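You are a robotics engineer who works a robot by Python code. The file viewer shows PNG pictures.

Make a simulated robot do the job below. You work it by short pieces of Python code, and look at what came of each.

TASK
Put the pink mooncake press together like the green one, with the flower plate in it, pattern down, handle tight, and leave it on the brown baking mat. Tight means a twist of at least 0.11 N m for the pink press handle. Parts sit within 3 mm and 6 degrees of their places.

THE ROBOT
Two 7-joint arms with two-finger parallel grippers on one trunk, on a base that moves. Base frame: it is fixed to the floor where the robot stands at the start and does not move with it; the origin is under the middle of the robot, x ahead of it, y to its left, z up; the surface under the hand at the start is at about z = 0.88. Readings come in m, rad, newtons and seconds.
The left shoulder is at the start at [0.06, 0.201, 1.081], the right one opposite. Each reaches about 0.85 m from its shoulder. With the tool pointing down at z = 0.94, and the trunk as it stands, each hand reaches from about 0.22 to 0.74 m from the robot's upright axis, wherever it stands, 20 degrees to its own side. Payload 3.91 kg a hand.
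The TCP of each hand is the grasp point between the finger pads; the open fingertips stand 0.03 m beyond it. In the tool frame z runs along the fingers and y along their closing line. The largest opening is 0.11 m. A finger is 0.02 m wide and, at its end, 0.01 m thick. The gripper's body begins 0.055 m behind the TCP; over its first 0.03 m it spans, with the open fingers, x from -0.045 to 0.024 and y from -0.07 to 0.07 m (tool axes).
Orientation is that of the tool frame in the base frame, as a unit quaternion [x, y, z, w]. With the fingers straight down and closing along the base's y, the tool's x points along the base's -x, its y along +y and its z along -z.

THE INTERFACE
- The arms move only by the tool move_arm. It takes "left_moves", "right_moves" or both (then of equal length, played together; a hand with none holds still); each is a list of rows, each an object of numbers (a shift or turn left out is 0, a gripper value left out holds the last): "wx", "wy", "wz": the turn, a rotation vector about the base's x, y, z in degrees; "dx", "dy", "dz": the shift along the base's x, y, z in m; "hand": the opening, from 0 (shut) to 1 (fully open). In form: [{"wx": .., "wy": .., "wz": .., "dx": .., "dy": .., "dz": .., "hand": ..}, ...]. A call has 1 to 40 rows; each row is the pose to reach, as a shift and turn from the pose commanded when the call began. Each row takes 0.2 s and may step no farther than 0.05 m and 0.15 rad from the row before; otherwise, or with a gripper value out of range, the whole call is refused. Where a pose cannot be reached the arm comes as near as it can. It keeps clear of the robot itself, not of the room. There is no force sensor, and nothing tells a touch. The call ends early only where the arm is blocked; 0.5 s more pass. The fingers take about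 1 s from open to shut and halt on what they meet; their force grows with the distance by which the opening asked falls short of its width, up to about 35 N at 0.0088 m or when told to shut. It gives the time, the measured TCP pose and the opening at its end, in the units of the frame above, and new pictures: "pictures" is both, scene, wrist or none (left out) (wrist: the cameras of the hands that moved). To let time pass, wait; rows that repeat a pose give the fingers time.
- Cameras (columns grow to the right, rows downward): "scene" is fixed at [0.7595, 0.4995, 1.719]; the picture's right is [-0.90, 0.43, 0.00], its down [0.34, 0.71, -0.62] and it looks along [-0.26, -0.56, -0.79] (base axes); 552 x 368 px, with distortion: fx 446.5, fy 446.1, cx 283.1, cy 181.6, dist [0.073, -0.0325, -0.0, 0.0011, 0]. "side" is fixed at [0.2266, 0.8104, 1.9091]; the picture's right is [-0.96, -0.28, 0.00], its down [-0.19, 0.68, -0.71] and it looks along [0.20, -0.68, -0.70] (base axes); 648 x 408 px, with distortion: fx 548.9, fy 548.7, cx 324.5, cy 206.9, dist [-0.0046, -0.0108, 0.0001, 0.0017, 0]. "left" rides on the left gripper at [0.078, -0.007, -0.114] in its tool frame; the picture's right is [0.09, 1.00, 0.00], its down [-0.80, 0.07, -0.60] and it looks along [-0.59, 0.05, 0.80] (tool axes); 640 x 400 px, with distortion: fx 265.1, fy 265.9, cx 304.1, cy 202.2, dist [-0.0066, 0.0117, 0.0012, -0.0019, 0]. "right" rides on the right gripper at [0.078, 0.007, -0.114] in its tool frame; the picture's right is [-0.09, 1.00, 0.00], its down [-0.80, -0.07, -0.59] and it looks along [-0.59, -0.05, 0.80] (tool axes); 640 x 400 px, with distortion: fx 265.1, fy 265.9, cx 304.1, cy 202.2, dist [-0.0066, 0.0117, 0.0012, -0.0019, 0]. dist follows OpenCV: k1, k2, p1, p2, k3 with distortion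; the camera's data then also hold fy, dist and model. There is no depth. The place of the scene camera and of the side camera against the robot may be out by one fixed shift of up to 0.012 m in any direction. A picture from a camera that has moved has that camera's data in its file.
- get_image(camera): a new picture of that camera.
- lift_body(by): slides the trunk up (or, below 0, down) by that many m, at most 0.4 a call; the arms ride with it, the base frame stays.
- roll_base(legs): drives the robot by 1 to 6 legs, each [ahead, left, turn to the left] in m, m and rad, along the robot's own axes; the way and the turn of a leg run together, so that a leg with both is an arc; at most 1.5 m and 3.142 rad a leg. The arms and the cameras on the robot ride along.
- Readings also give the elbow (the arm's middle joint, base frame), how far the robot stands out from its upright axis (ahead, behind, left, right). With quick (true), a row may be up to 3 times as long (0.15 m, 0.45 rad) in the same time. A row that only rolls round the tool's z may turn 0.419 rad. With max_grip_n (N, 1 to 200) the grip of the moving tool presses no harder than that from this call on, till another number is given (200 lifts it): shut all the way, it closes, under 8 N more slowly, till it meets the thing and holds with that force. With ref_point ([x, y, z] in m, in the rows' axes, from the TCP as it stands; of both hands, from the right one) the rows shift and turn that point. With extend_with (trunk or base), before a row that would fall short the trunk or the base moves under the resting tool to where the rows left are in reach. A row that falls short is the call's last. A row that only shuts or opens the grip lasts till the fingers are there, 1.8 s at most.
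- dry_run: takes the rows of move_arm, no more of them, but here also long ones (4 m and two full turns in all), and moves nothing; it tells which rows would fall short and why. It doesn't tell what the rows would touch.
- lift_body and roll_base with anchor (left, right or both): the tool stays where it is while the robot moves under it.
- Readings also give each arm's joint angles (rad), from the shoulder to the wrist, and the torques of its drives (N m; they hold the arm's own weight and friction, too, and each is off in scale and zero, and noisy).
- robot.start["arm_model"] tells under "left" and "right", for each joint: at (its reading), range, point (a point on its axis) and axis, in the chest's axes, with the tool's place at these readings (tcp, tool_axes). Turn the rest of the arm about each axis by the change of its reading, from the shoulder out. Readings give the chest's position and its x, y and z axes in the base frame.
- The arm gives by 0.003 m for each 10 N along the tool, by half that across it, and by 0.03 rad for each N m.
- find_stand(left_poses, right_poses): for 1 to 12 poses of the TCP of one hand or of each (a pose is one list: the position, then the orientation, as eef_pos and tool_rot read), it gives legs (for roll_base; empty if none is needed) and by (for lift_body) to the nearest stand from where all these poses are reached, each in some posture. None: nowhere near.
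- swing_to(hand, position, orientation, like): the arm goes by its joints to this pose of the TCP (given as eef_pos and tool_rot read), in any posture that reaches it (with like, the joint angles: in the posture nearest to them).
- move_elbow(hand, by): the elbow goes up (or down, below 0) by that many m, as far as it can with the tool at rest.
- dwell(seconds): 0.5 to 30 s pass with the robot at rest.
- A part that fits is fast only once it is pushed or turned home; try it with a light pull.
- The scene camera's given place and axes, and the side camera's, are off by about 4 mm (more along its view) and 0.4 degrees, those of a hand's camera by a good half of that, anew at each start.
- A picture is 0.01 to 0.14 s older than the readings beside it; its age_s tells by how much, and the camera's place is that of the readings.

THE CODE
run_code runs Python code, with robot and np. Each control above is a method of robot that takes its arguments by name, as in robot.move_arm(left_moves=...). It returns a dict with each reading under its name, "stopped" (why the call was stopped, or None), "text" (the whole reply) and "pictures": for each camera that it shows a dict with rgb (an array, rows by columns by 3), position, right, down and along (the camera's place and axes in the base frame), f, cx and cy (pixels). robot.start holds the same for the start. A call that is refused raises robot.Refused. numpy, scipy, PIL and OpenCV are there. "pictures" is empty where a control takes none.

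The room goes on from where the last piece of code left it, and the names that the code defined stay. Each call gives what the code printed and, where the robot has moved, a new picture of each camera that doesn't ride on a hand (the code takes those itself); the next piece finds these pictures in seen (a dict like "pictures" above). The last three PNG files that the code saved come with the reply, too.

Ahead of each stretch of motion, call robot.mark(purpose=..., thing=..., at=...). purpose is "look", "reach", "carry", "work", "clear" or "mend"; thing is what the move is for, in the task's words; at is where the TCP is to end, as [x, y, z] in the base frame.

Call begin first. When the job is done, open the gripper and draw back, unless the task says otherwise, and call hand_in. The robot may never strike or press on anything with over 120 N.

Request:
begin()

```text
The code runs in /workdir/runs/start0.
time_s: 0.0
left_eef_pos: [0.342, 0.1582, 1.2221]
left_tool_rot: [0.0, 1.0, 0.0, -0.001]
left_width: 0.1099
left_joint angles: [-0.424, 0.037, 0.096, 1.623, -0.307, 1.656, 0.52]
left_joint torques: [-1.05, -5.42, 1.36, -4.32, -0.06, 0.06, 0.04]
left_elbow: [0.0694, 0.3108, 1.4005]
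right_eef_pos: [0.4092, -0.1745, 1.1416]
right_tool_rot: [0.0, 1.0, 0.0, 0.001]
right_width: 0.1101
right_joint angles: [-0.171, 0.208, 0.18, 1.66, -0.37, 1.414, 0.433]
right_joint torques: [-3.7, -5.8, 1.05, -8.52, 0.04, -0.04, -0.03]
right_elbow: [0.1279, -0.3035, 1.3989]
trunk travel left (down, up): [-0.525, 0.065]
robot x, y, heading: [-0.0013, 0.0034, -0.0]
stands out: [0.46, 0.287, 0.388, 0.376]
chest position: [0.0005, 0.0005, 1.0807]
chest axes: [[1.0, 0.0, -0.0013], [0.0, 1.0, 0.0], [0.0013, 0.0, 1.0]]
at 0 s; pictures: scene, side
```

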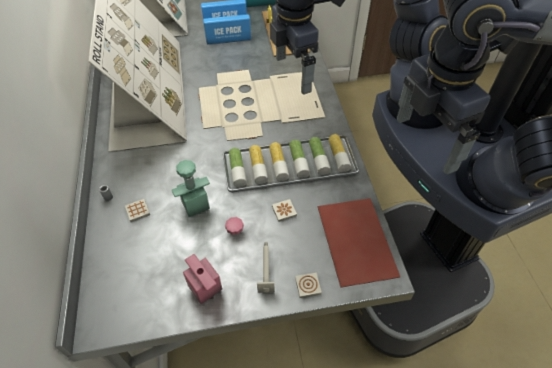

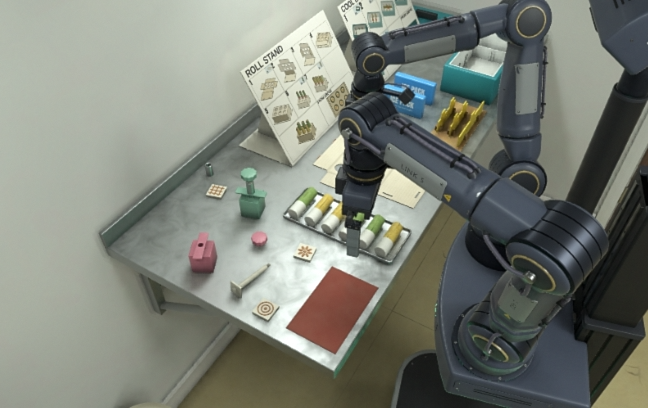

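```python
from PIL import Image
import cv2, json
print(robot.start.keys())
for k,v in robot.start.items():
    if k not in('pictures','text'): print(k,v)
P=robot.start['pictures']
print({c:{k:v for k,v in P[c].items() if k!='rgb'} for c in P})
def crop(p,box,s,name):
    im=Image.fromarray(p['rgb'] if isinstance(p,dict) else p).crop(box)
    im=im.resize((int(im.width*s),int(im.height*s)),Image.LANCZOS); im.save(name)
crop(P['scene'],(80,140,420,330),4,'a.png')
crop(P['side'],(170,145,390,360),5,'b.png')
L=robot.get_image(camera='left'); print(L.keys())
R=robot.get_image(camera='right')
l=L['pictures']['left'];r=R['pictures']['right']
Image.fromarray(np.vstack([l['rgb'],r['rgb']])).resize((1280,1600),Image.LANCZOS).save('c.png')
print({k:v for k,v in l.items() if k!='rgb'})
```

```text
dict_keys(['stopped', 'text', 'time_s', 'left_eef_pos', 'left_tool_rot', 'left_width', 'left_joint angles', 'left_joint torques', 'left_elbow', 'right_eef_pos', 'right_tool_rot', 'right_width', 'right_joint angles', 'right_joint torques', 'right_elbow', 'trunk travel left (down, up)', 'robot x, y, heading', 'stands out', 'chest position', 'chest axes', 'pictures', 'arm_model'])
stopped None
time_s 0.0
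left_eef_pos [0.342, 0.1582, 1.2221]
left_tool_rot [0.0, 1.0, 0.0, -0.001]
left_width 0.1099
left_joint angles [-0.424, 0.037, 0.096, 1.623, -0.307, 1.656, 0.52]
left_joint torques [-1.05, -5.42, 1.36, -4.32, -0.06, 0.06, 0.04]
left_elbow [0.0694, 0.3108, 1.4005]
right_eef_pos [0.4092, -0.1745, 1.1416]
right_tool_rot [0.0, 1.0, 0.0, 0.001]
right_width 0.1101
right_joint angles [-0.171, 0.208, 0.18, 1.66, -0.37, 1.414, 0.433]
right_joint torques [-3.7, -5.8, 1.05, -8.52, 0.04, -0.04, -0.03]
right_elbow [0.1279, -0.3035, 1.3989]
trunk travel left (down, up) [-0.525, 0.065]
robot x, y, heading [-0.0013, 0.0034, -0.0]
stands out [0.46, 0.287, 0.388, 0.376]
chest position [0.0005, 0.0005, 1.0807]
chest axes [[1.0, 0.0, -0.0013], [0.0, 1.0, 0.0], [0.0013, 0.0, 1.0]]
arm_model {'left': {'at': [-0.42394, 0.03683, 0.09547, 1.62298, -0.307, 1.65702, 0.52011], 'range': [[-2.25147, 2.25147], [-1.46608, 2.05949], [-2.56563, 2.56563], [0.03491, 2.6529], [-2.86234, 2.86234], [-2.00713, 2.00713], [-3.00197, 3.00197]], 'point': [[0.0588, 0.1462, -0.1509], [0.0586, 0.2014, 0.0003], [0.0619, 0.2347, 0.096], [0.0696, 0.3124, 0.3194], [0.1559, 0.263, 0.3281], [0.3393, 0.158, 0.3466], [0.3394, 0.158, 0.2766]], 'axis': [[-0.0012, 0.3429, 0.9394], [0.4118, 0.8562, -0.312], [-0.0324, -0.3285, -0.944], [0.4968, 0.8143, -0.3004], [-0.8644, 0.4951, -0.0874], [0.497, 0.8678, 0.0008], [-0.0015, 0.0, 1.0]], 'slides': [False, False, False, False, False, False, False], 'tcp': [0.3396, 0.158, 0.1416], 'tool_axes': [[-1.0, 0.0, -0.0015], [0.0, 1.0, 0.0], [0.0015, 0.0, -1.0]]}, 'right': {'at': [-0.17069, 0.20787, 0.18012, 1.65963, -0.36966, 1.41319, 0.43354], 'range': [[-2.25147, 2.25147], [-1.46608, 2.05949], [-2.56563, 2.56563], [0.03491, 2.6529], [-2.86234, 2.86234], [-2.00713, 2.00713], [-3.00197, 3.00197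]], 'point': [[0.0588, -0.1462, -0.1509], [0.0586, -0.2014, 0.0003], [0.0791, -0.2321, 0.0947], [0.127, -0.3037, 0.3151], [0.2165, -0.2623, 0.2996], [0.4068, -0.1744, 0.2667], [0.4069, -0.1744, 0.1967]], 'axis': [[0.0012, 0.3429, -0.9394], [-0.1703, 0.9257, 0.3377], [0.2021, -0.3026, 0.9315], [-0.3403, 0.8701, 0.3565], [0.8968, 0.4143, -0.1553], [-0.4195, 0.9078, -0.0005], [0.0017, 0.0002, -1.0]], 'slides': [False, False, False, False, False, False, False], 'tcp': [0.4071, -0.1744, 0.0617], 'tool_axes': [[-1.0, 0.0007, -0.0017], [0.0007, 1.0, 0.0002], [0.0017, 0.0002, -1.0]]}}
{'scene': {'position': array([0.7595, 0.4995, 1.719 ]), 'right': array([-0.9048,  0.4258,  0.    ]), 'down': array([ 0.3351,  0.7122, -0.6169]), 'along': array([-0.2627, -0.5581, -0.7871]), 'f': 446.5, 'cx': 283.1, 'cy': 181.6, 'fy': 446.1, 'dist': array([ 0.073 , -0.0325, -0.    ,  0.0011,  0.    ]), 'model': 'radial', 'age_s': 0.046}, 'right': {'position': array([ 0.3337, -0.168 ,  1.2551]), 'right': array([ 8.810e-02,  9.961e-01, -5.000e-04]), 'down': array([ 0.8012, -0.0706,  0.5941]), 'along': array([ 0.5918, -0.0528, -0.8044]), 'f': 265.1, 'cx': 304.1, 'cy': 202.2, 'fy': 265.9, 'dist': array([-0.0066,  0.0117,  0.0012, -0.0019,  0.    ]), 'model': 'radial', 'age_s': 0.026}, 'left': {'position': array([0.2642, 0.1509, 1.3371]), 'right': array([-0.0878,  0.9961, -0.0011]), 'down': array([0.8017, 0.0713, 0.5935]), 'along': array([ 0.5913,  0.0512, -0.8049]), 'f': 265.1, 'cx': 304.1, 'cy': 202.2, 'fy': 265.9, 'dist': array([-0.0066,  0.0117,  0.0012, -0.0019,  0.    ]), 'model': 'radial', 'age_s': 0.047}, 'side': {'position': array([0.2266, 0.8104, 1.9091]), 'right': array([-0.9612, -0.2757,  0.    ]), 'down': array([-0.1939,  0.6762, -0.7107]), 'along': array([ 0.1959, -0.6832, -0.7035]), 'f': 548.9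, 'cx': 324.5, 'cy': 206.9, 'fy': 548.7, 'dist': array([-0.0046, -0.0108,  0.0001,  0.0017,  0.    ]), 'model': 'radial', 'age_s': 0.046}}
dict_keys(['stopped', 'text', 'taken', 'pictures'])
{'position': array([0.2642, 0.1509, 1.3371]), 'right': array([-0.0878,  0.9961, -0.0011]), 'down': array([0.8017, 0.0713, 0.5935]), 'along': array([ 0.5913,  0.0512, -0.8049]), 'f': 265.1, 'cx': 304.1, 'cy': 202.2, 'fy': 265.9, 'dist': array([-0.0066,  0.0117,  0.0012, -0.0019,  0.    ]), 'model': 'radial', 'age_s': 0.047}
at 0 s; pictures: a.png, b.png, c.png
```

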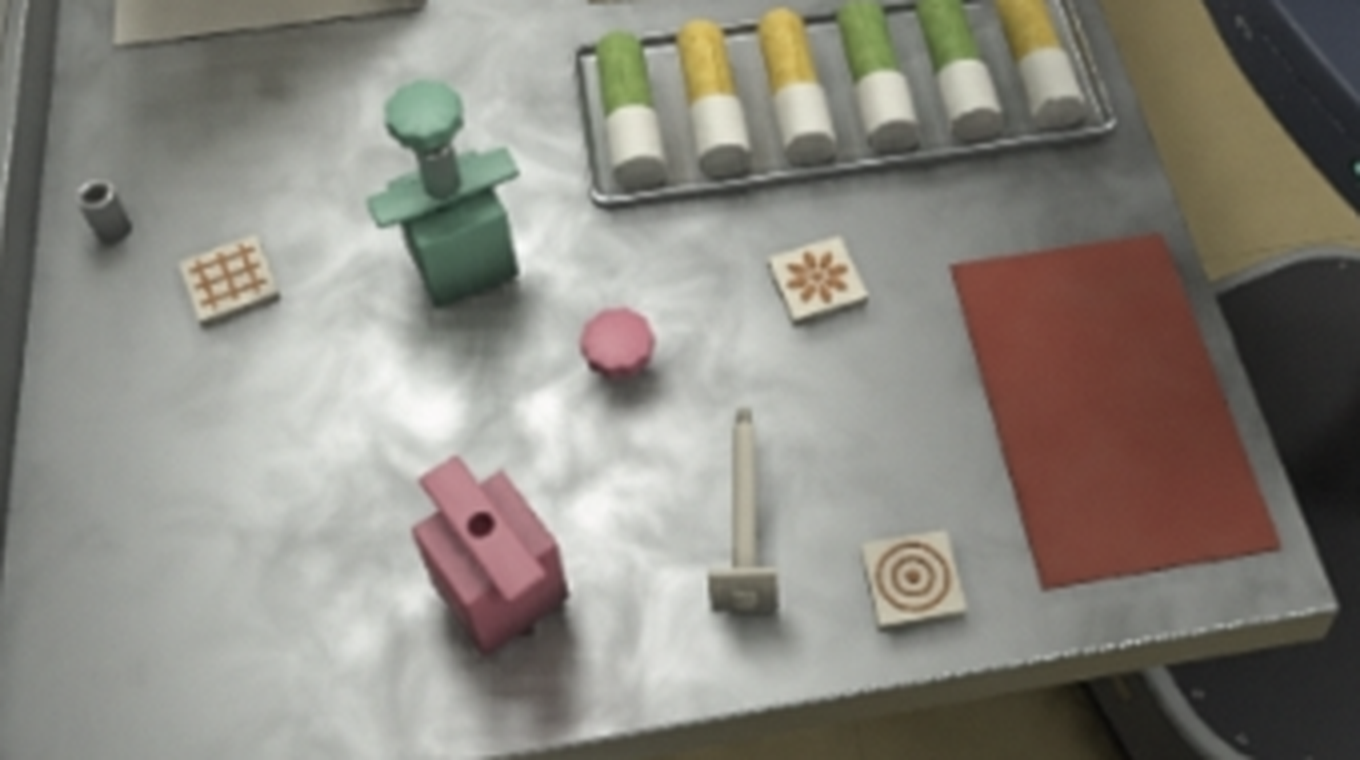

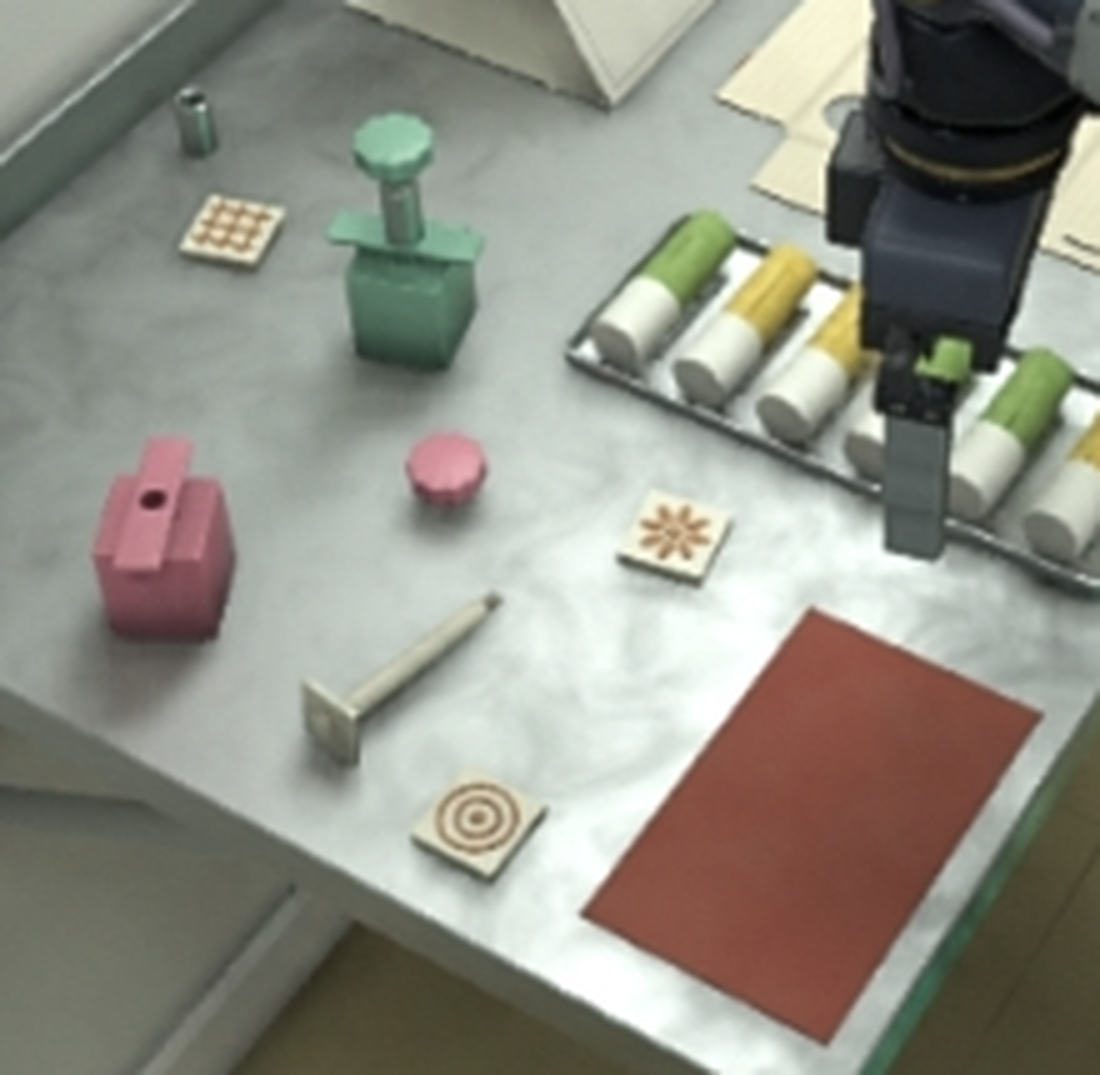

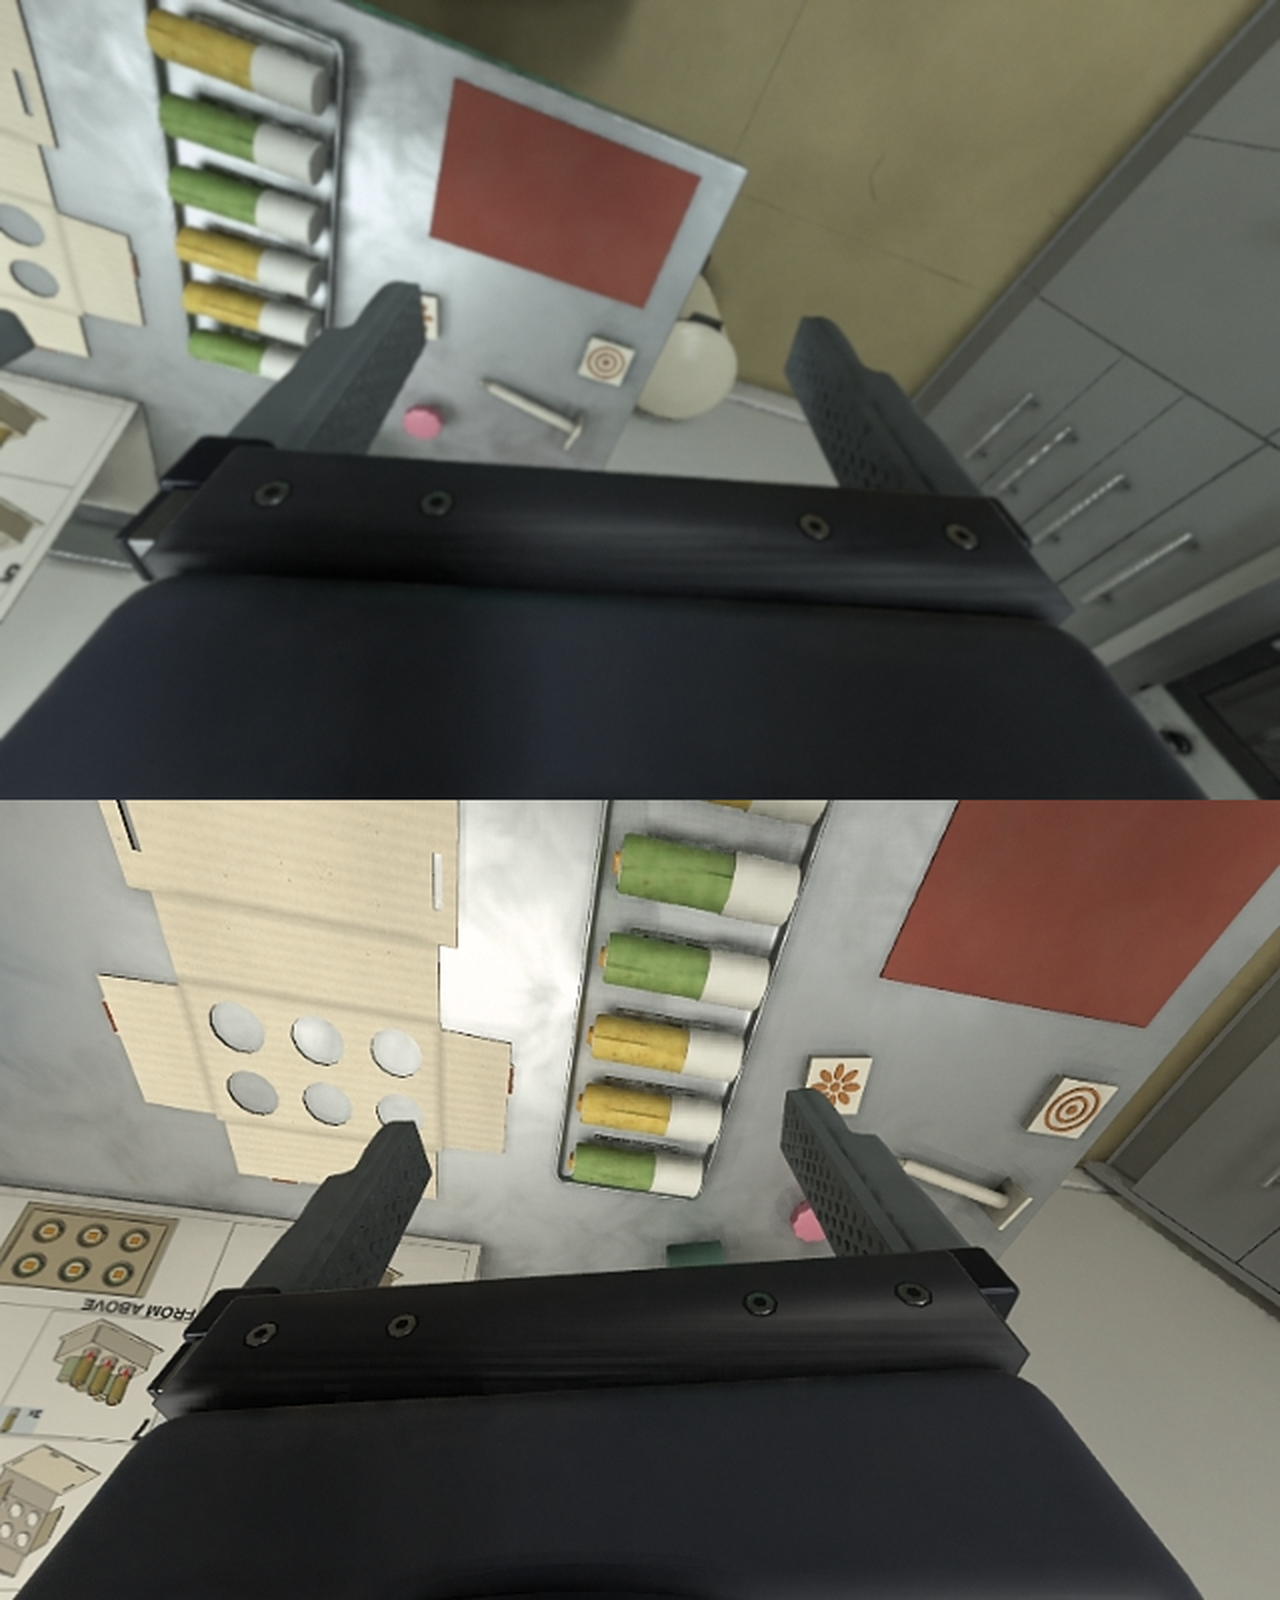

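```python
from scipy.spatial.transform import Rotation as Rot
from PIL import ImageDraw
def KD(p):
    return np.array([[p['f'],0,p['cx']],[0,p['fy'],p['cy']],[0,0,1.]]),np.array(p['dist'],float)
def RC(p): return np.array([p['right'],p['down'],p['along']],float)
def ray(p,uv):
    K,D=KD(p); n=cv2.undistortPoints(np.array(uv,float).reshape(-1,1,2),K,D).reshape(2)
    d=RC(p).T@np.array([n[0],n[1],1]); return d/np.linalg.norm(d)
def onz(p,uv,z):
    d=ray(p,uv); o=np.array(p['position']); return o+d*(z-o[2])/d[2]
def proj(p,X):
    K,D=KD(p); X=np.array(X,float).reshape(-1,3); Xc=(X-p['position'])@RC(p).T
    return cv2.projectPoints(Xc,np.zeros(3),np.zeros(3),K,D)[0].reshape(-1,2)
def tri(obs):
    A=np.zeros((3,3));b=np.zeros(3)
    for p,uv in obs:
        d=ray(p,uv);M=np.eye(3)-np.outer(d,d);A+=M;b+=M@p['position']
    X=np.linalg.solve(A,b)
    return X,[np.round(proj(p,X)[0]-uv,1) for p,uv in obs]
def zoom(p,box,s,name=None,pts=None,segs=None,grid=True,gamma=1,step=None):
    rgb=p['rgb']
    if gamma!=1: rgb=(255*(rgb/255.)**gamma).astype(np.uint8)
    im=Image.fromarray(rgb).crop(box)
    im=im.resize((int(im.width*s),int(im.height*s)),Image.BICUBIC)
    d=ImageDraw.Draw(im)
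    f=lambda u,v:((u+.5-box[0])*s,(v+.5-box[1])*s)
    if grid:
        st=step or (5 if s>=10 else 10 if s>=4 else 20)
        for u in range((box[0]//st+1)*st,box[2],st):
            x=f(u,0)[0]; d.line([(x,0),(x,8)],fill=(255,255,0)); d.text((x+2,8),str(u),fill=(255,255,0))
        for v in range((box[1]//st+1)*st,box[3],st):
            y=f(0,v)[1]; d.line([(0,y),(8,y)],fill=(255,255,0)); d.text((10,y-5),str(v),fill=(255,255,0))
    if pts is not None:
        for u,v in pts:
            x,y=f(u,v); d.ellipse([x-2,y-2,x+2,y+2],fill=(0,255,255))
    if segs is not None:
        for a,b in segs: d.line([f(*a),f(*b)],fill=(0,255,255))
    if name: im.save(name)
    return im
def tile(ims,name,cols=2):
    w=max(i.width for i in ims);h=max(i.height for i in ims);rows=(len(ims)+cols-1)//cols
    o=Image.new('RGB',(w*cols,h*rows))
    for k,i in enumerate(ims): o.paste(i,((k%cols)*w,(k//cols)*h))
    o.save(name)
S0=P['scene'];D0=P['side'];L0=l;R0=r
tile([zoom(S0,(160,152,230,222),10),zoom(D0,(220,160,290,230),10),zoom(S0,(168,245,238,315),10),zoom(D0,(170,220,240,290),10)],'a.png')
tile([zoom(S0,(240,232,310,302),10),zoom(D0,(215,245,285,315),10),zoom(L0,(232,170,302,240),10),zoom(R0,(445,160,525,230),8.75)],'b.png')
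tile([zoom(S0,(90,175,125,210),16),zoom(D0,(192,152,227,187),16),zoom(S0,(217,208,252,243),16),zoom(D0,(242,222,277,257),16),zoom(S0,(268,192,303,227),16),zoom(D0,(287,235,322,270),16)],'c.png')
```

```text
at 0 s; pictures: a.png, b.png, c.png
```

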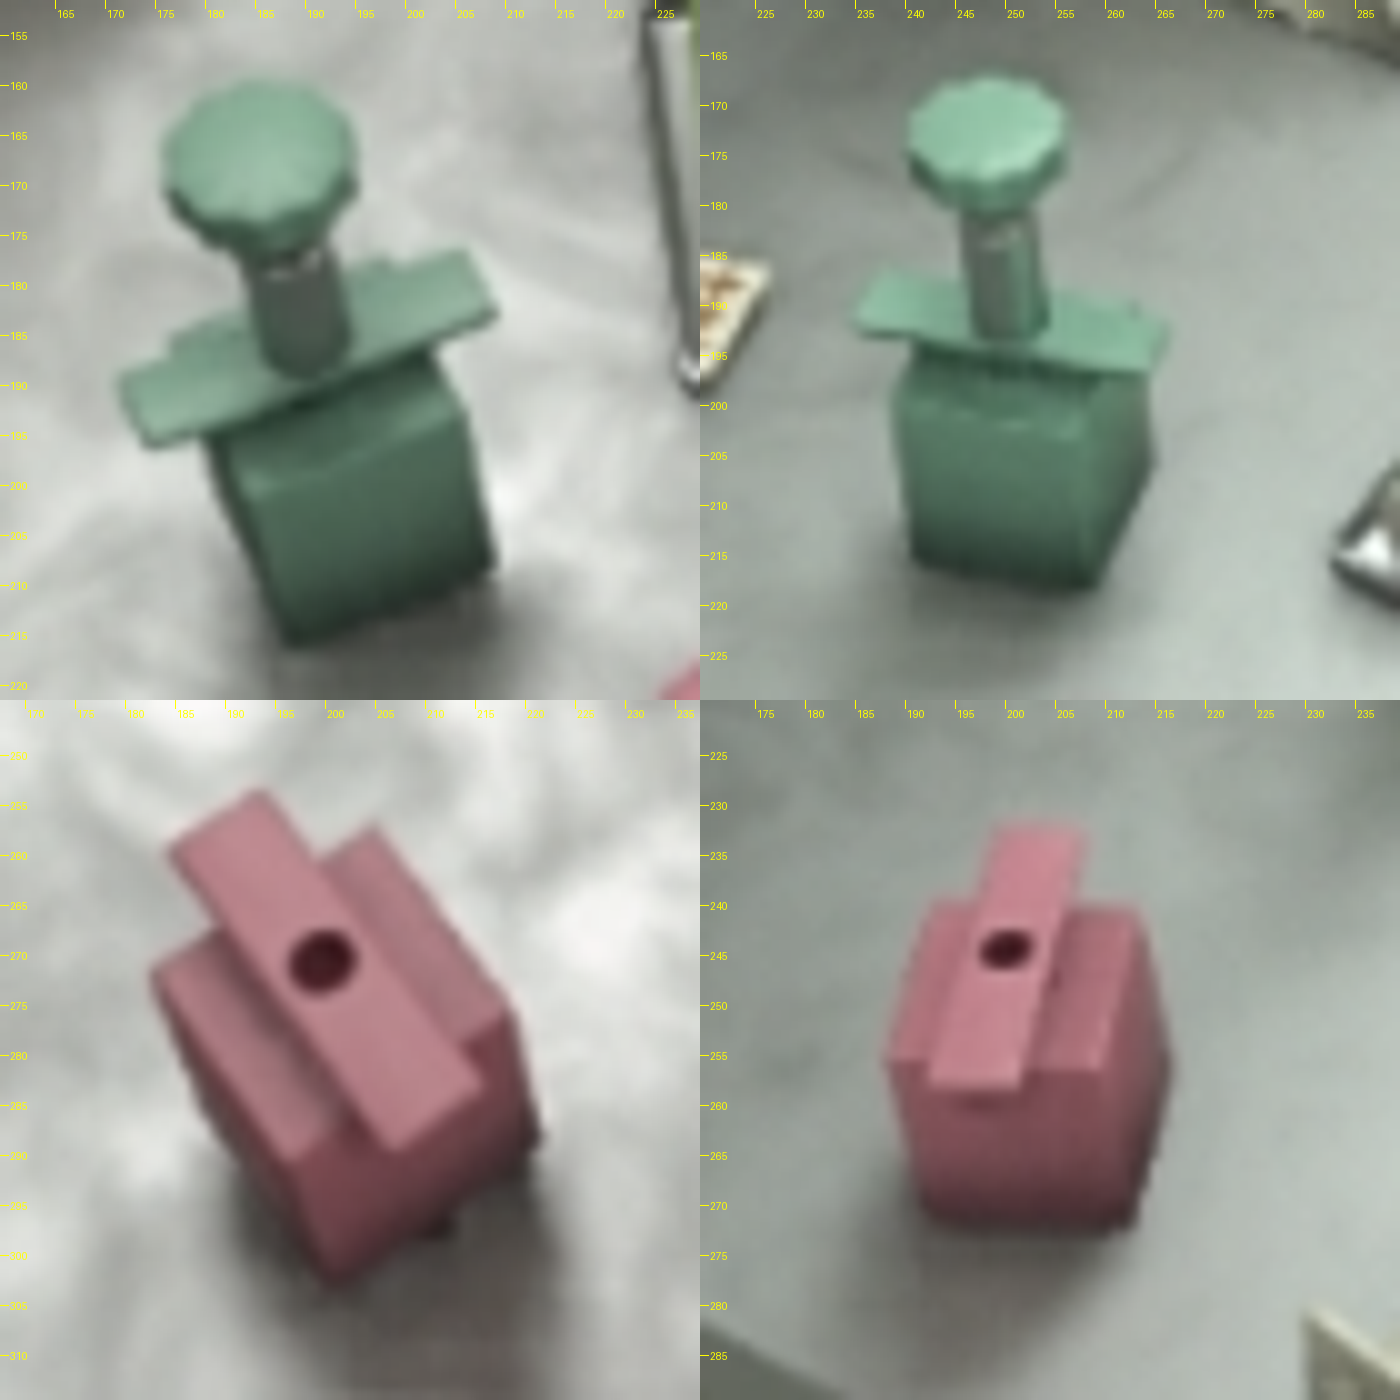

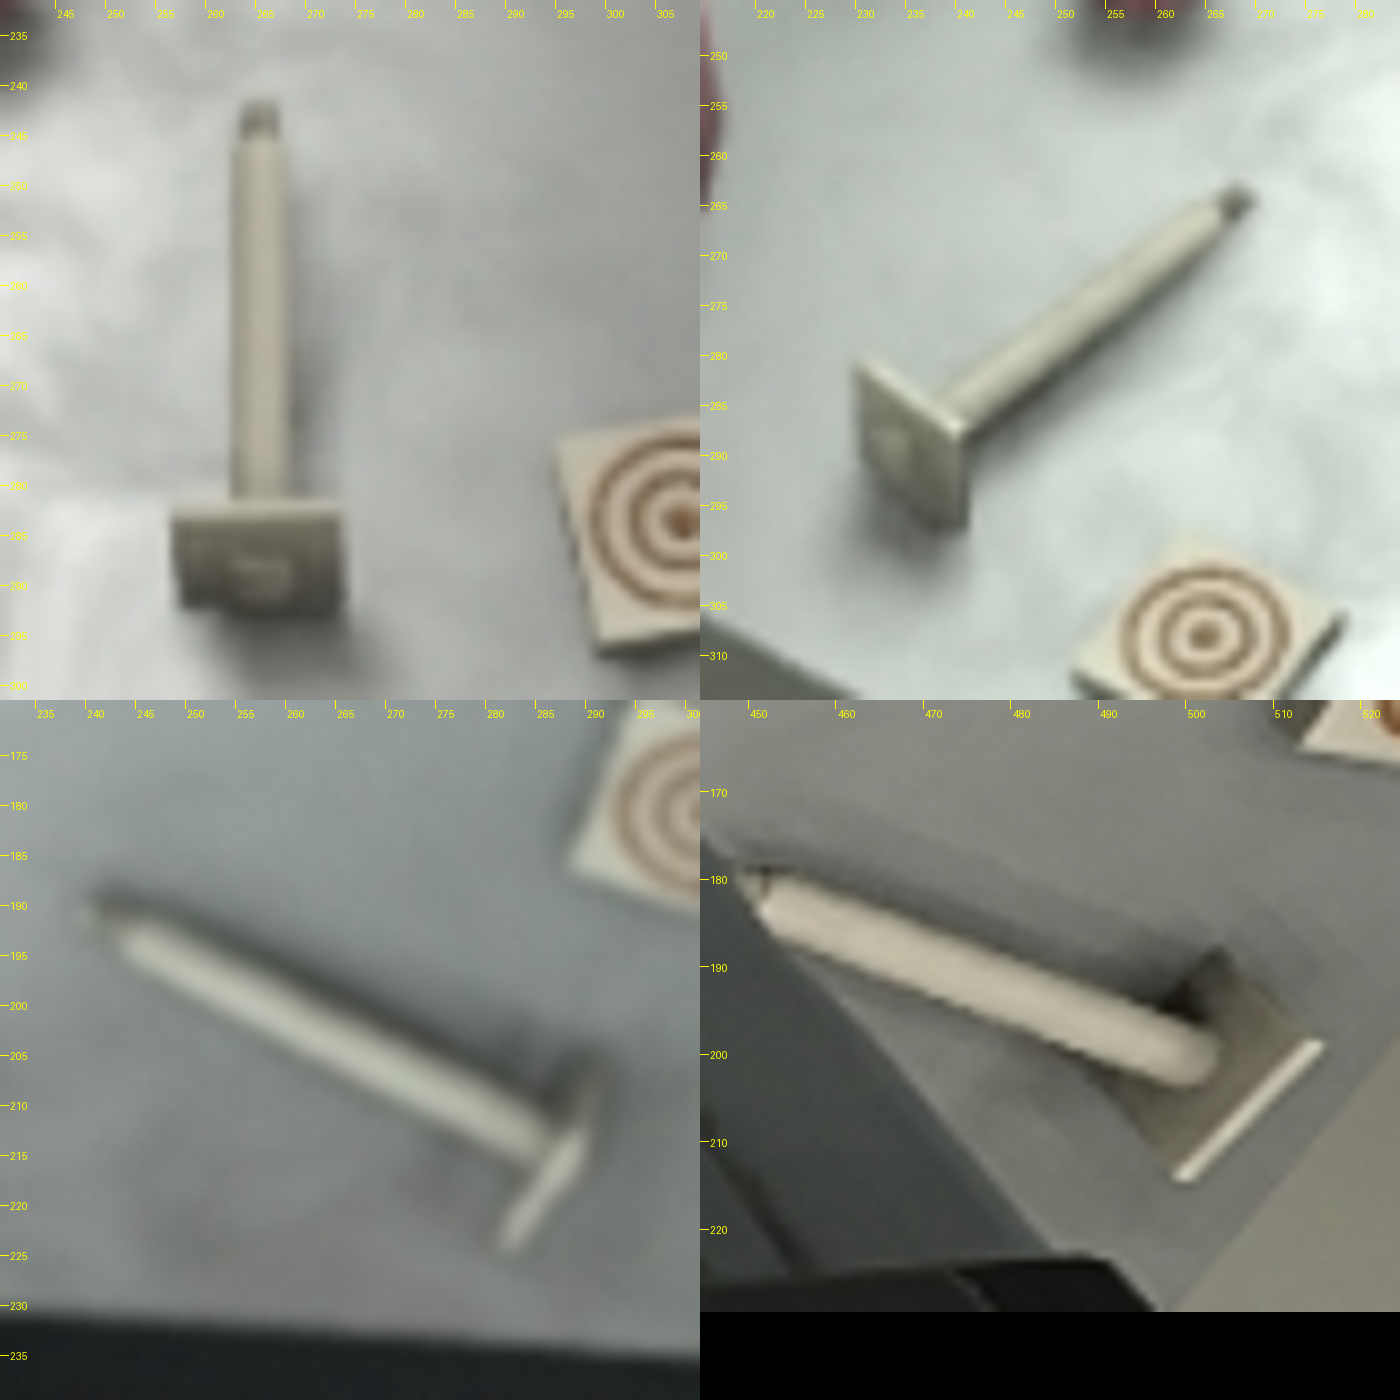

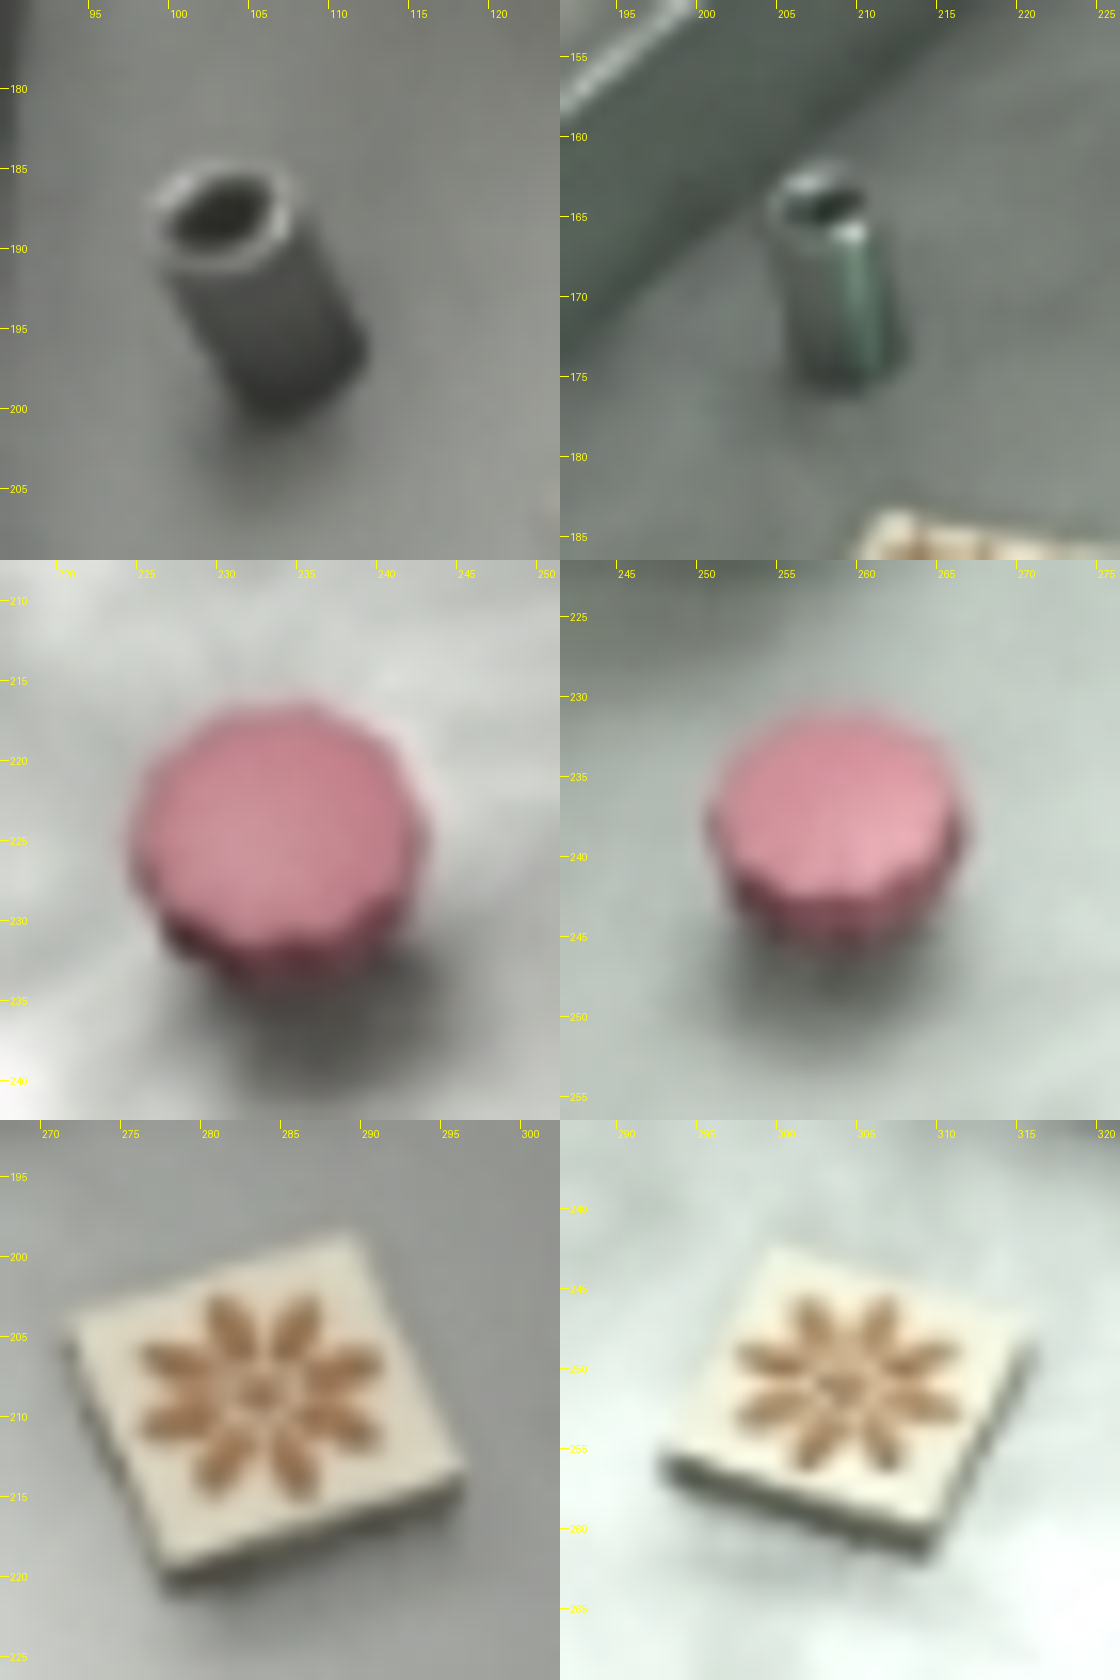

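```python
np.set_printoptions(precision=4,suppress=True,linewidth=160)
from scipy.ndimage import map_coordinates
def edge_fit(p,a,b,w=2.5,n=24,trim=.12,chan=None):
    # subpixel line along a->b by strongest colour gradient
    im=p['rgb'].astype(float); a=np.array(a,float);b=np.array(b,float)
    t=(b-a)/np.linalg.norm(b-a);nn=np.array([-t[1],t[0]]);out=[]
    ss=np.arange(-w,w+.01,.1)
    for k in np.linspace(trim,1-trim,n):
        c=a+(b-a)*k; q=c[None]+ss[:,None]*nn
        v=np.stack([map_coordinates(im[...,i],[q[:,1],q[:,0]],order=3,prefilter=True) for i in range(3)],1) if False else np.stack([map_coordinates(im[...,i],[q[:,1],q[:,0]],order=1) for i in range(3)],1)
        if chan is not None: v=(v@np.array(chan,float))[:,None]
        g=np.linalg.norm(np.gradient(v,axis=0),axis=1)**2
        out.append(c+nn*(g*ss).sum()/g.sum())
    out=np.array(out);K,D=KD(p)
    u=cv2.undistortPoints(out.reshape(-1,1,2),K,D).reshape(-1,2)
    m=u.mean(0);d=np.linalg.svd(u-m)[2][1]
    return np.array([d[0],d[1],-d@m])
def quad(p,cs,**kw):
    K,D=KD(p)
    for it in range(2):
        ls=[edge_fit(p,cs[i],cs[(i+1)%4],**kw) for i in range(4)];o=[]
        for i in range(4):
            x=np.cross(ls[i-1],ls[i]);x=x/x[2]
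            o.append(cv2.projectPoints(x[None],np.zeros(3),np.zeros(3),K,D)[0].reshape(2))
        cs=np.array(o)
    return cs
mS=quad(S0,[(317.3,206),(370,198.3),(399.3,276.5),(340.3,286.5)])
mD=quad(D0,[(332,265.7),(378.1,287.5),(335.1,353.5),(286,327.3)])
mL=quad(L0,[(215,117.5),(227,39),(349.5,88.5),(321.5,153.5)])
print(mS,mD,mL)
mR=[(439.7,88.2),None,None,(572.7,113.2)]
for i in range(4):
    print('S+D',tri([(S0,mS[i]),(D0,mD[i])]))
    if mR[i]: print('L+R',tri([(L0,mL[i]),(R0,mR[i])]))
    print('   z=.88',onz(S0,mS[i],.88),onz(D0,mD[i],.88),onz(L0,mL[i],.88), onz(R0,mR[i],.88) if mR[i] else '')
for n,a,b in [('flower',(283.6,208.6),(304.2,251.2)),('hole',(199.7,270.6),(200.1,244.4)),('knob',(233.8,224.2),(258.7,236.8)),('gknob',(185.3,166.3),(248.2,172.2)),('spring',(103.2,187.9),(207.7,164.3)),('tip',(265.4,242),(268.7,264)),('target',(307.8,283.5),(265,308.1))]:
    print(n,tri([(S0,a),(D0,b)]))
tile([zoom(R0,(395,118,445,168),12),zoom(R0,(505,128,565,178),12),zoom(L0,(280,160,330,205),12),zoom(L0,(190,190,240,235),12)],'a.png')
```

```text
[[316.6727 205.7888]
 [370.2017 197.6026]
 [400.3916 277.2033]
 [339.9387 287.1994]] [[331.5723 265.7469]
 [378.3396 287.3249]
 [334.8004 354.1691]
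 [284.9689 327.7259]] [[213.9456 117.7885]
 [226.739   37.8789]
 [350.5896  87.8192]
 [321.249  154.3679]]
S+D (array([0.4409, 0.0023, 0.8828]), [array([ 0. , -0.1]), array([-0. ,  0.1])])
L+R (array([0.4364, 0.0069, 0.8755]), [array([0.2, 1.1]), array([-0.1, -1.4])])
   z=.88 [0.4399 0.001  0.88  ] [ 0.4414 -0.0003  0.88  ] [0.4328 0.0083 0.88  ] [0.4369 0.0052 0.88  ]
S+D (array([0.3196, 0.0355, 0.8848]), [array([ 0., -0.]), array([-0. ,  0.1])])
   z=.88 [0.3172 0.0331 0.88  ] [0.32   0.0317 0.88  ] [0.3112 0.0405 0.88  ] 
S+D (array([0.371 , 0.2301, 0.8843]), [array([-0. , -0.2]), array([-0.1,  0.2])])
   z=.88 [0.3693 0.2292 0.88  ] [0.3715 0.2272 0.88  ] [0.3632 0.2353 0.88  ] 
S+D (array([0.492 , 0.1976, 0.8836]), [array([ 0. , -0.2]), array([-0.1,  0.2])])
L+R (array([0.4893, 0.2033, 0.874 ]), [array([-0. ,  0.5]), array([-0. , -0.7])])
   z=.88 [0.4911 0.1967 0.88  ] [0.4929 0.195  0.88  ] [0.4854 0.2025 0.88  ] [0.4878 0.1979 0.88  ]
flower (array([ 0.5152, -0.0168,  0.8915]), [array([0. , 0.1]), array([ 0.1, -0. ])])
hole (array([0.7358, 0.0815, 0.9536]), [array([ 0. , -0.3]), array([-0.1,  0.2])])
knob (array([ 0.6333, -0.0181,  0.9052]), [array([-0. , -0.3]), array([-0.1,  0.3])])
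gknob (array([ 0.6893, -0.1196,  1.0177]), [array([-0. , -0.2]), array([-0. ,  0.2])])
spring (array([ 0.8635, -0.226 ,  0.9159]), [array([-0. , -0.2]), array([-0. ,  0.2])])
tip (array([0.586 , 0.0421, 0.8874]), [array([ 0., -0.]), array([0., 0.])])
target (array([0.5488, 0.167 , 0.8924]), [array([ 0. , -0.2]), array([-0.1,  0.1])])
at 0 s; pictures: a.png
```

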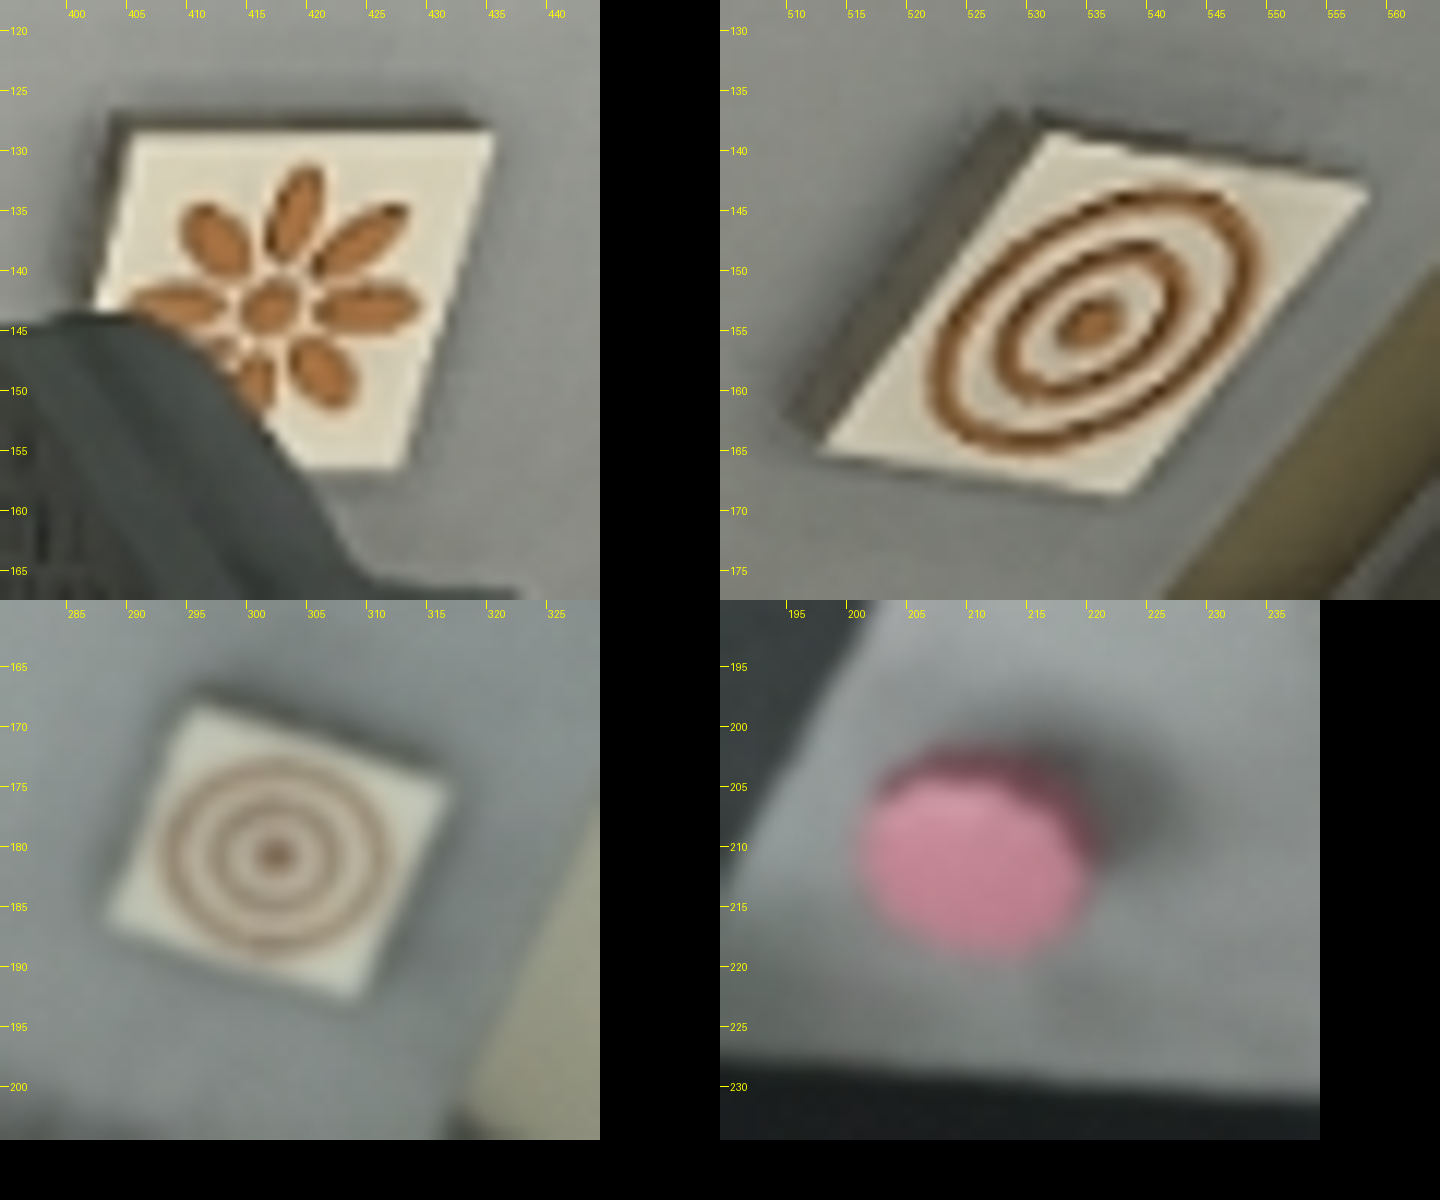

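```python
def T(n,a,b):
    X,e=tri([(S0,a),(D0,b)]);print(n,X,e);return X
bar=[T('bar',a,b) for a,b in zip([(184.1,259.7),(193.7,253.3),(215.9,283),(206.9,289.8)],[(199,231.7),(208.3,232),(201.5,258.5),(192.3,258.2)])]
top=[T('top',a,b) for a,b in zip([(182.5,271.5),(205,256.7),(219,275),(196.7,290.7)],[(192.7,239.7),(213.3,240.2),(209.5,256.3),(188,255.5)])]
bot=[T('bot',a,b) for a,b in zip([(201,303.3),(221.7,288.5)],[(192.3,272.8),(213,272.8)])]
def sides(c): 
    c=np.array(c);d=np.roll(c,-1,0)-c;print(np.linalg.norm(d,axis=1),np.degrees(np.arctan2(d[:,1],d[:,0])),c.mean(0))
sides(bar);sides(top)
gbar=[T('gbar',a,b) for a,b in zip([(171,189.5),(206,176.3),(209.5,183),(174.5,196.5)],[(237.8,186.3),(266.7,192),(264.3,197),(234.7,191.6)])]
sides(gbar)
T('gbot',(188.5,216.5),(241,215.7));T('gbot',(209.3,208.7),(259,218.7))
T('gtop',(184.7,201),(239,200));T('gtop',(206,193),(257.3,203.3))
fl=[T('fl',a,b) for a,b in zip([(271.6,203.7),(289.8,198.2),(296.7,213.3),(277.8,219.5)],[(299.6,241.9),(316.2,246.6),(309.4,259.7),(292.6,255.3)])]
sides(fl)
hd=[T('hd',a,b) for a,b in zip([(256.5,282.7),(273.7,282.7),(274.1,293.3),(257.3,292.7)],[(229.7,280.9),(240,287.9),(241,298),(230.7,290.5)])]
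sides(hd)
T('boss',(265.6,289),(233.5,290.5))
T('shoulder',(265.4,245.3),(266.3,266))
T('springbot',(107.8,196.8),(209.5,173.8))
T('gspringbot',(190,186.3),(250.5,191.4))
for p in (S0,D0): print('mm/px',np.linalg.norm(np.array([.65,0,.9])-p['position'])/p['f']*1e3)
```

```text
bar [0.7551 0.0468 0.9543] [array([ 0. , -0.6]), array([-0.2,  0.4])]
bar [0.7344 0.0405 0.9528] [array([ 0. , -0.7]), array([-0.3,  0.5])]
bar [0.7167 0.1162 0.9493] [array([ 0. , -0.3]), array([-0.1,  0.2])]
bar [0.7361 0.1228 0.9514] [array([ 0. , -0.3]), array([-0.1,  0.2])]
top [0.7656 0.063  0.9413] [array([ 0. , -0.1]), array([-0. ,  0.1])]
top [0.7169 0.0525 0.9434] [array([ 0. , -0.1]), array([-0. ,  0.1])]
top [0.7055 0.0998 0.9421] [array([ 0. , -0.2]), array([-0.1,  0.2])]
top [0.7534 0.1125 0.9436] [array([ 0. , -0.3]), array([-0.1,  0.2])]
bot [0.754  0.111  0.8801] [array([0. , 0.5]), array([ 0.3, -0.3])]
bot [0.7066 0.0986 0.8804] [array([0., 0.]), array([ 0.1, -0. ])]
[0.0218 0.0778 0.0206 0.0783] [-163.066   103.1198   18.5906  -75.936 ] [0.7356 0.0816 0.952 ]
[0.0498 0.0487 0.0495 0.051 ] [-167.8661  103.5683   14.8544  -76.167 ] [0.7353 0.082  0.9426]
gbar [ 0.7299 -0.1305  0.9498] [array([-0. , -0.5]), array([-0.2,  0.4])]
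gbar [ 0.6503 -0.1315  0.9505] [array([ 0. , -0.1]), array([0. , 0.1])]
gbar [ 0.6495 -0.111   0.951 ] [array([-0. , -0.4]), array([-0.1,  0.4])]
gbar [ 0.7286 -0.1074  0.9522] [array([-0. , -0.6]), array([-0.2,  0.4])]
[0.0795 0.0206 0.0792 0.0233] [-179.2743   92.377     2.593   -86.8393] [ 0.6896 -0.1201  0.9509]
gbot [ 0.7139 -0.0948  0.8819] [array([ 0. , -0.2]), array([-0. ,  0.1])]
gbot [ 0.6646 -0.0962  0.882 ] [array([-0. , -0.6]), array([-0.2,  0.5])]
gtop [ 0.7123 -0.0945  0.9403] [array([0., 0.]), array([0., 0.])]
gtop [ 0.664  -0.0972  0.9386] [array([ 0. , -0.2]), array([-0. ,  0.1])]
fl [ 0.5345 -0.0396  0.8941] [array([ 0. , -0.2]), array([-0.1,  0.2])]
fl [ 0.4907 -0.0359  0.8943] [array([-0. , -0.2]), array([-0.1,  0.2])]
fl [0.4946 0.0077 0.8936] [array([ 0. , -0.2]), array([-0.1,  0.2])]
fl [0.5387 0.0029 0.8902] [array([ 0. , -0.1]), array([-0. ,  0.1])]
[0.044  0.0438 0.0445 0.0429] [175.1456  84.8123  -6.282  -95.6363] [ 0.5146 -0.0162  0.8931]
hd [0.6441 0.1334 0.9155] [array([0. , 0.3]), array([ 0.2, -0.2])]
hd [0.6138 0.1472 0.9168] [array([ 0. , -0.2]), array([-0.1,  0.2])]
hd [0.6152 0.1507 0.8806] [array([-0. , -1.1]), array([-0.5,  0.8])]
hd [0.6455 0.1368 0.8814] [array([ 0. , -0.4]), array([-0.2,  0.3])]
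[0.0333 0.0364 0.0334 0.0343] [ 155.5478   67.9455  -24.5782 -113.4383] [0.6297 0.142  0.8986]
boss [0.6311 0.1466 0.9012] [array([0. , 0.3]), array([ 0.1, -0.2])]
shoulder [0.5893 0.0496 0.8877] [array([ 0., -0.]), array([0., 0.])]
springbot [ 0.864  -0.227   0.8803] [array([ 0., -0.]), array([0., 0.])]
gspringbot [ 0.6905 -0.1203  0.9512] [array([-0. , -0.5]), array([-0.1,  0.4])]
mm/px 2.162445058892274
mm/px 2.480827664601063
at 0 s; pictures: none, as the robot has not moved
```

```python
AM=robot.start['arm_model']
CH=np.array(robot.start['chest position']);CA=np.array(robot.start['chest axes']).T
def fk(side,q,full=False):
    m=AM[side];Rm=np.eye(3);t=np.zeros(3);pts=[];ax=[]
    for i in range(7):
        a=np.array(m['axis'][i]);a=a/np.linalg.norm(a);p=np.array(m['point'][i])
        pts.append(CH+CA@(Rm@p+t));ax.append(CA@Rm@a)
        Ri=Rot.from_rotvec(a*(q[i]-m['at'][i])).as_matrix()
        t=t+Rm@(p-Ri@p);Rm=Rm@Ri
    X=CH+CA@(Rm@np.array(m['tcp'])+t);Rt=CA@Rm@np.array(m['tool_axes']).T
    return (X,Rt,np.array(pts),np.array(ax)) if full else (X,Rt)
for s in('left','right'): print(fk(s,robot.start[s+'_joint angles'])[0],robot.start[s+'_eef_pos'])
def toolsegs(X,Rt,boxes):
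    out=[]
    for lo,hi in boxes:
        c=np.array([[x,y,z] for x in(lo[0],hi[0]) for y in(lo[1],hi[1]) for z in(lo[2],hi[2])])@Rt.T+X
        for i in range(8):
            for b in(1,2,4):
                if not i&b: out.append((c[i],c[i|b]))
    return out
def psegs(p,sg): return [tuple(proj(p,np.array(s))) for s in sg]
GB=[((-.045,-.07,-.085),(.024,.07,-.055)),((-.01,.055,-.055),(.01,.065,.03)),((-.01,-.065,-.055),(.01,-.055,.03)),((.076,-.009,-.116),(.080,-.005,-.112))]
Xl=np.array(robot.start['left_eef_pos']);Rl=Rot.from_quat(robot.start['left_tool_rot']).as_matrix()
Xr=np.array(robot.start['right_eef_pos']);Rr=Rot.from_quat(robot.start['right_tool_rot']).as_matrix()
tile([zoom(D0,(310,90,430,270),5,segs=psegs(D0,toolsegs(Xl,Rl,GB)),gamma=.6),zoom(S0,(380,0,552,190),5,segs=psegs(S0,toolsegs(Xl,Rl,GB)),gamma=.6)],'a.png')
tile([zoom(S0,(250,0,350,110),7,segs=psegs(S0,toolsegs(Xr,Rr,GB)),gamma=.6),zoom(S0,(250,0,350,110),7,gamma=.6)],'b.png')
zoom(S0,(60,0,260,230),5,'c.png')
for n,uv in [('easel base',(109,151)),('easel base2',(186,142)),('tray',(228,191)),('tray',(359,172)),('tray',(224,151)),('tray',(347,135)),('table corner',(414,292)),('table corner',(57,350)),('edge',(340,110))]:
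    print(n,onz(S0,uv,.881))
print(tri([(S0,(89,63)),(D0,(240,71))]))
```

```text
[0.3404 0.1582 1.2219] [0.342, 0.1582, 1.2221]
[ 0.4075 -0.1739  1.1417] [0.4092, -0.1745, 1.1416]
easel base [ 0.8316 -0.3675  0.881 ]
easel base2 [ 0.6495 -0.3166  0.881 ]
tray [ 0.6086 -0.1243  0.881 ]
tray [ 0.3011 -0.0432  0.881 ]
tray [ 0.5727 -0.2466  0.881 ]
tray [ 0.2648 -0.1631  0.881 ]
table corner [0.3638 0.2671 0.881 ]
table corner [1.0152 0.0816 0.881 ]
edge [ 0.2346 -0.2528  0.881 ]
(array([ 0.7936, -0.3564,  1.1447]), [array([-0.5, -1.4]), array([-0.1,  1.1])])
at 0 s; pictures: a.png, b.png, c.png
```

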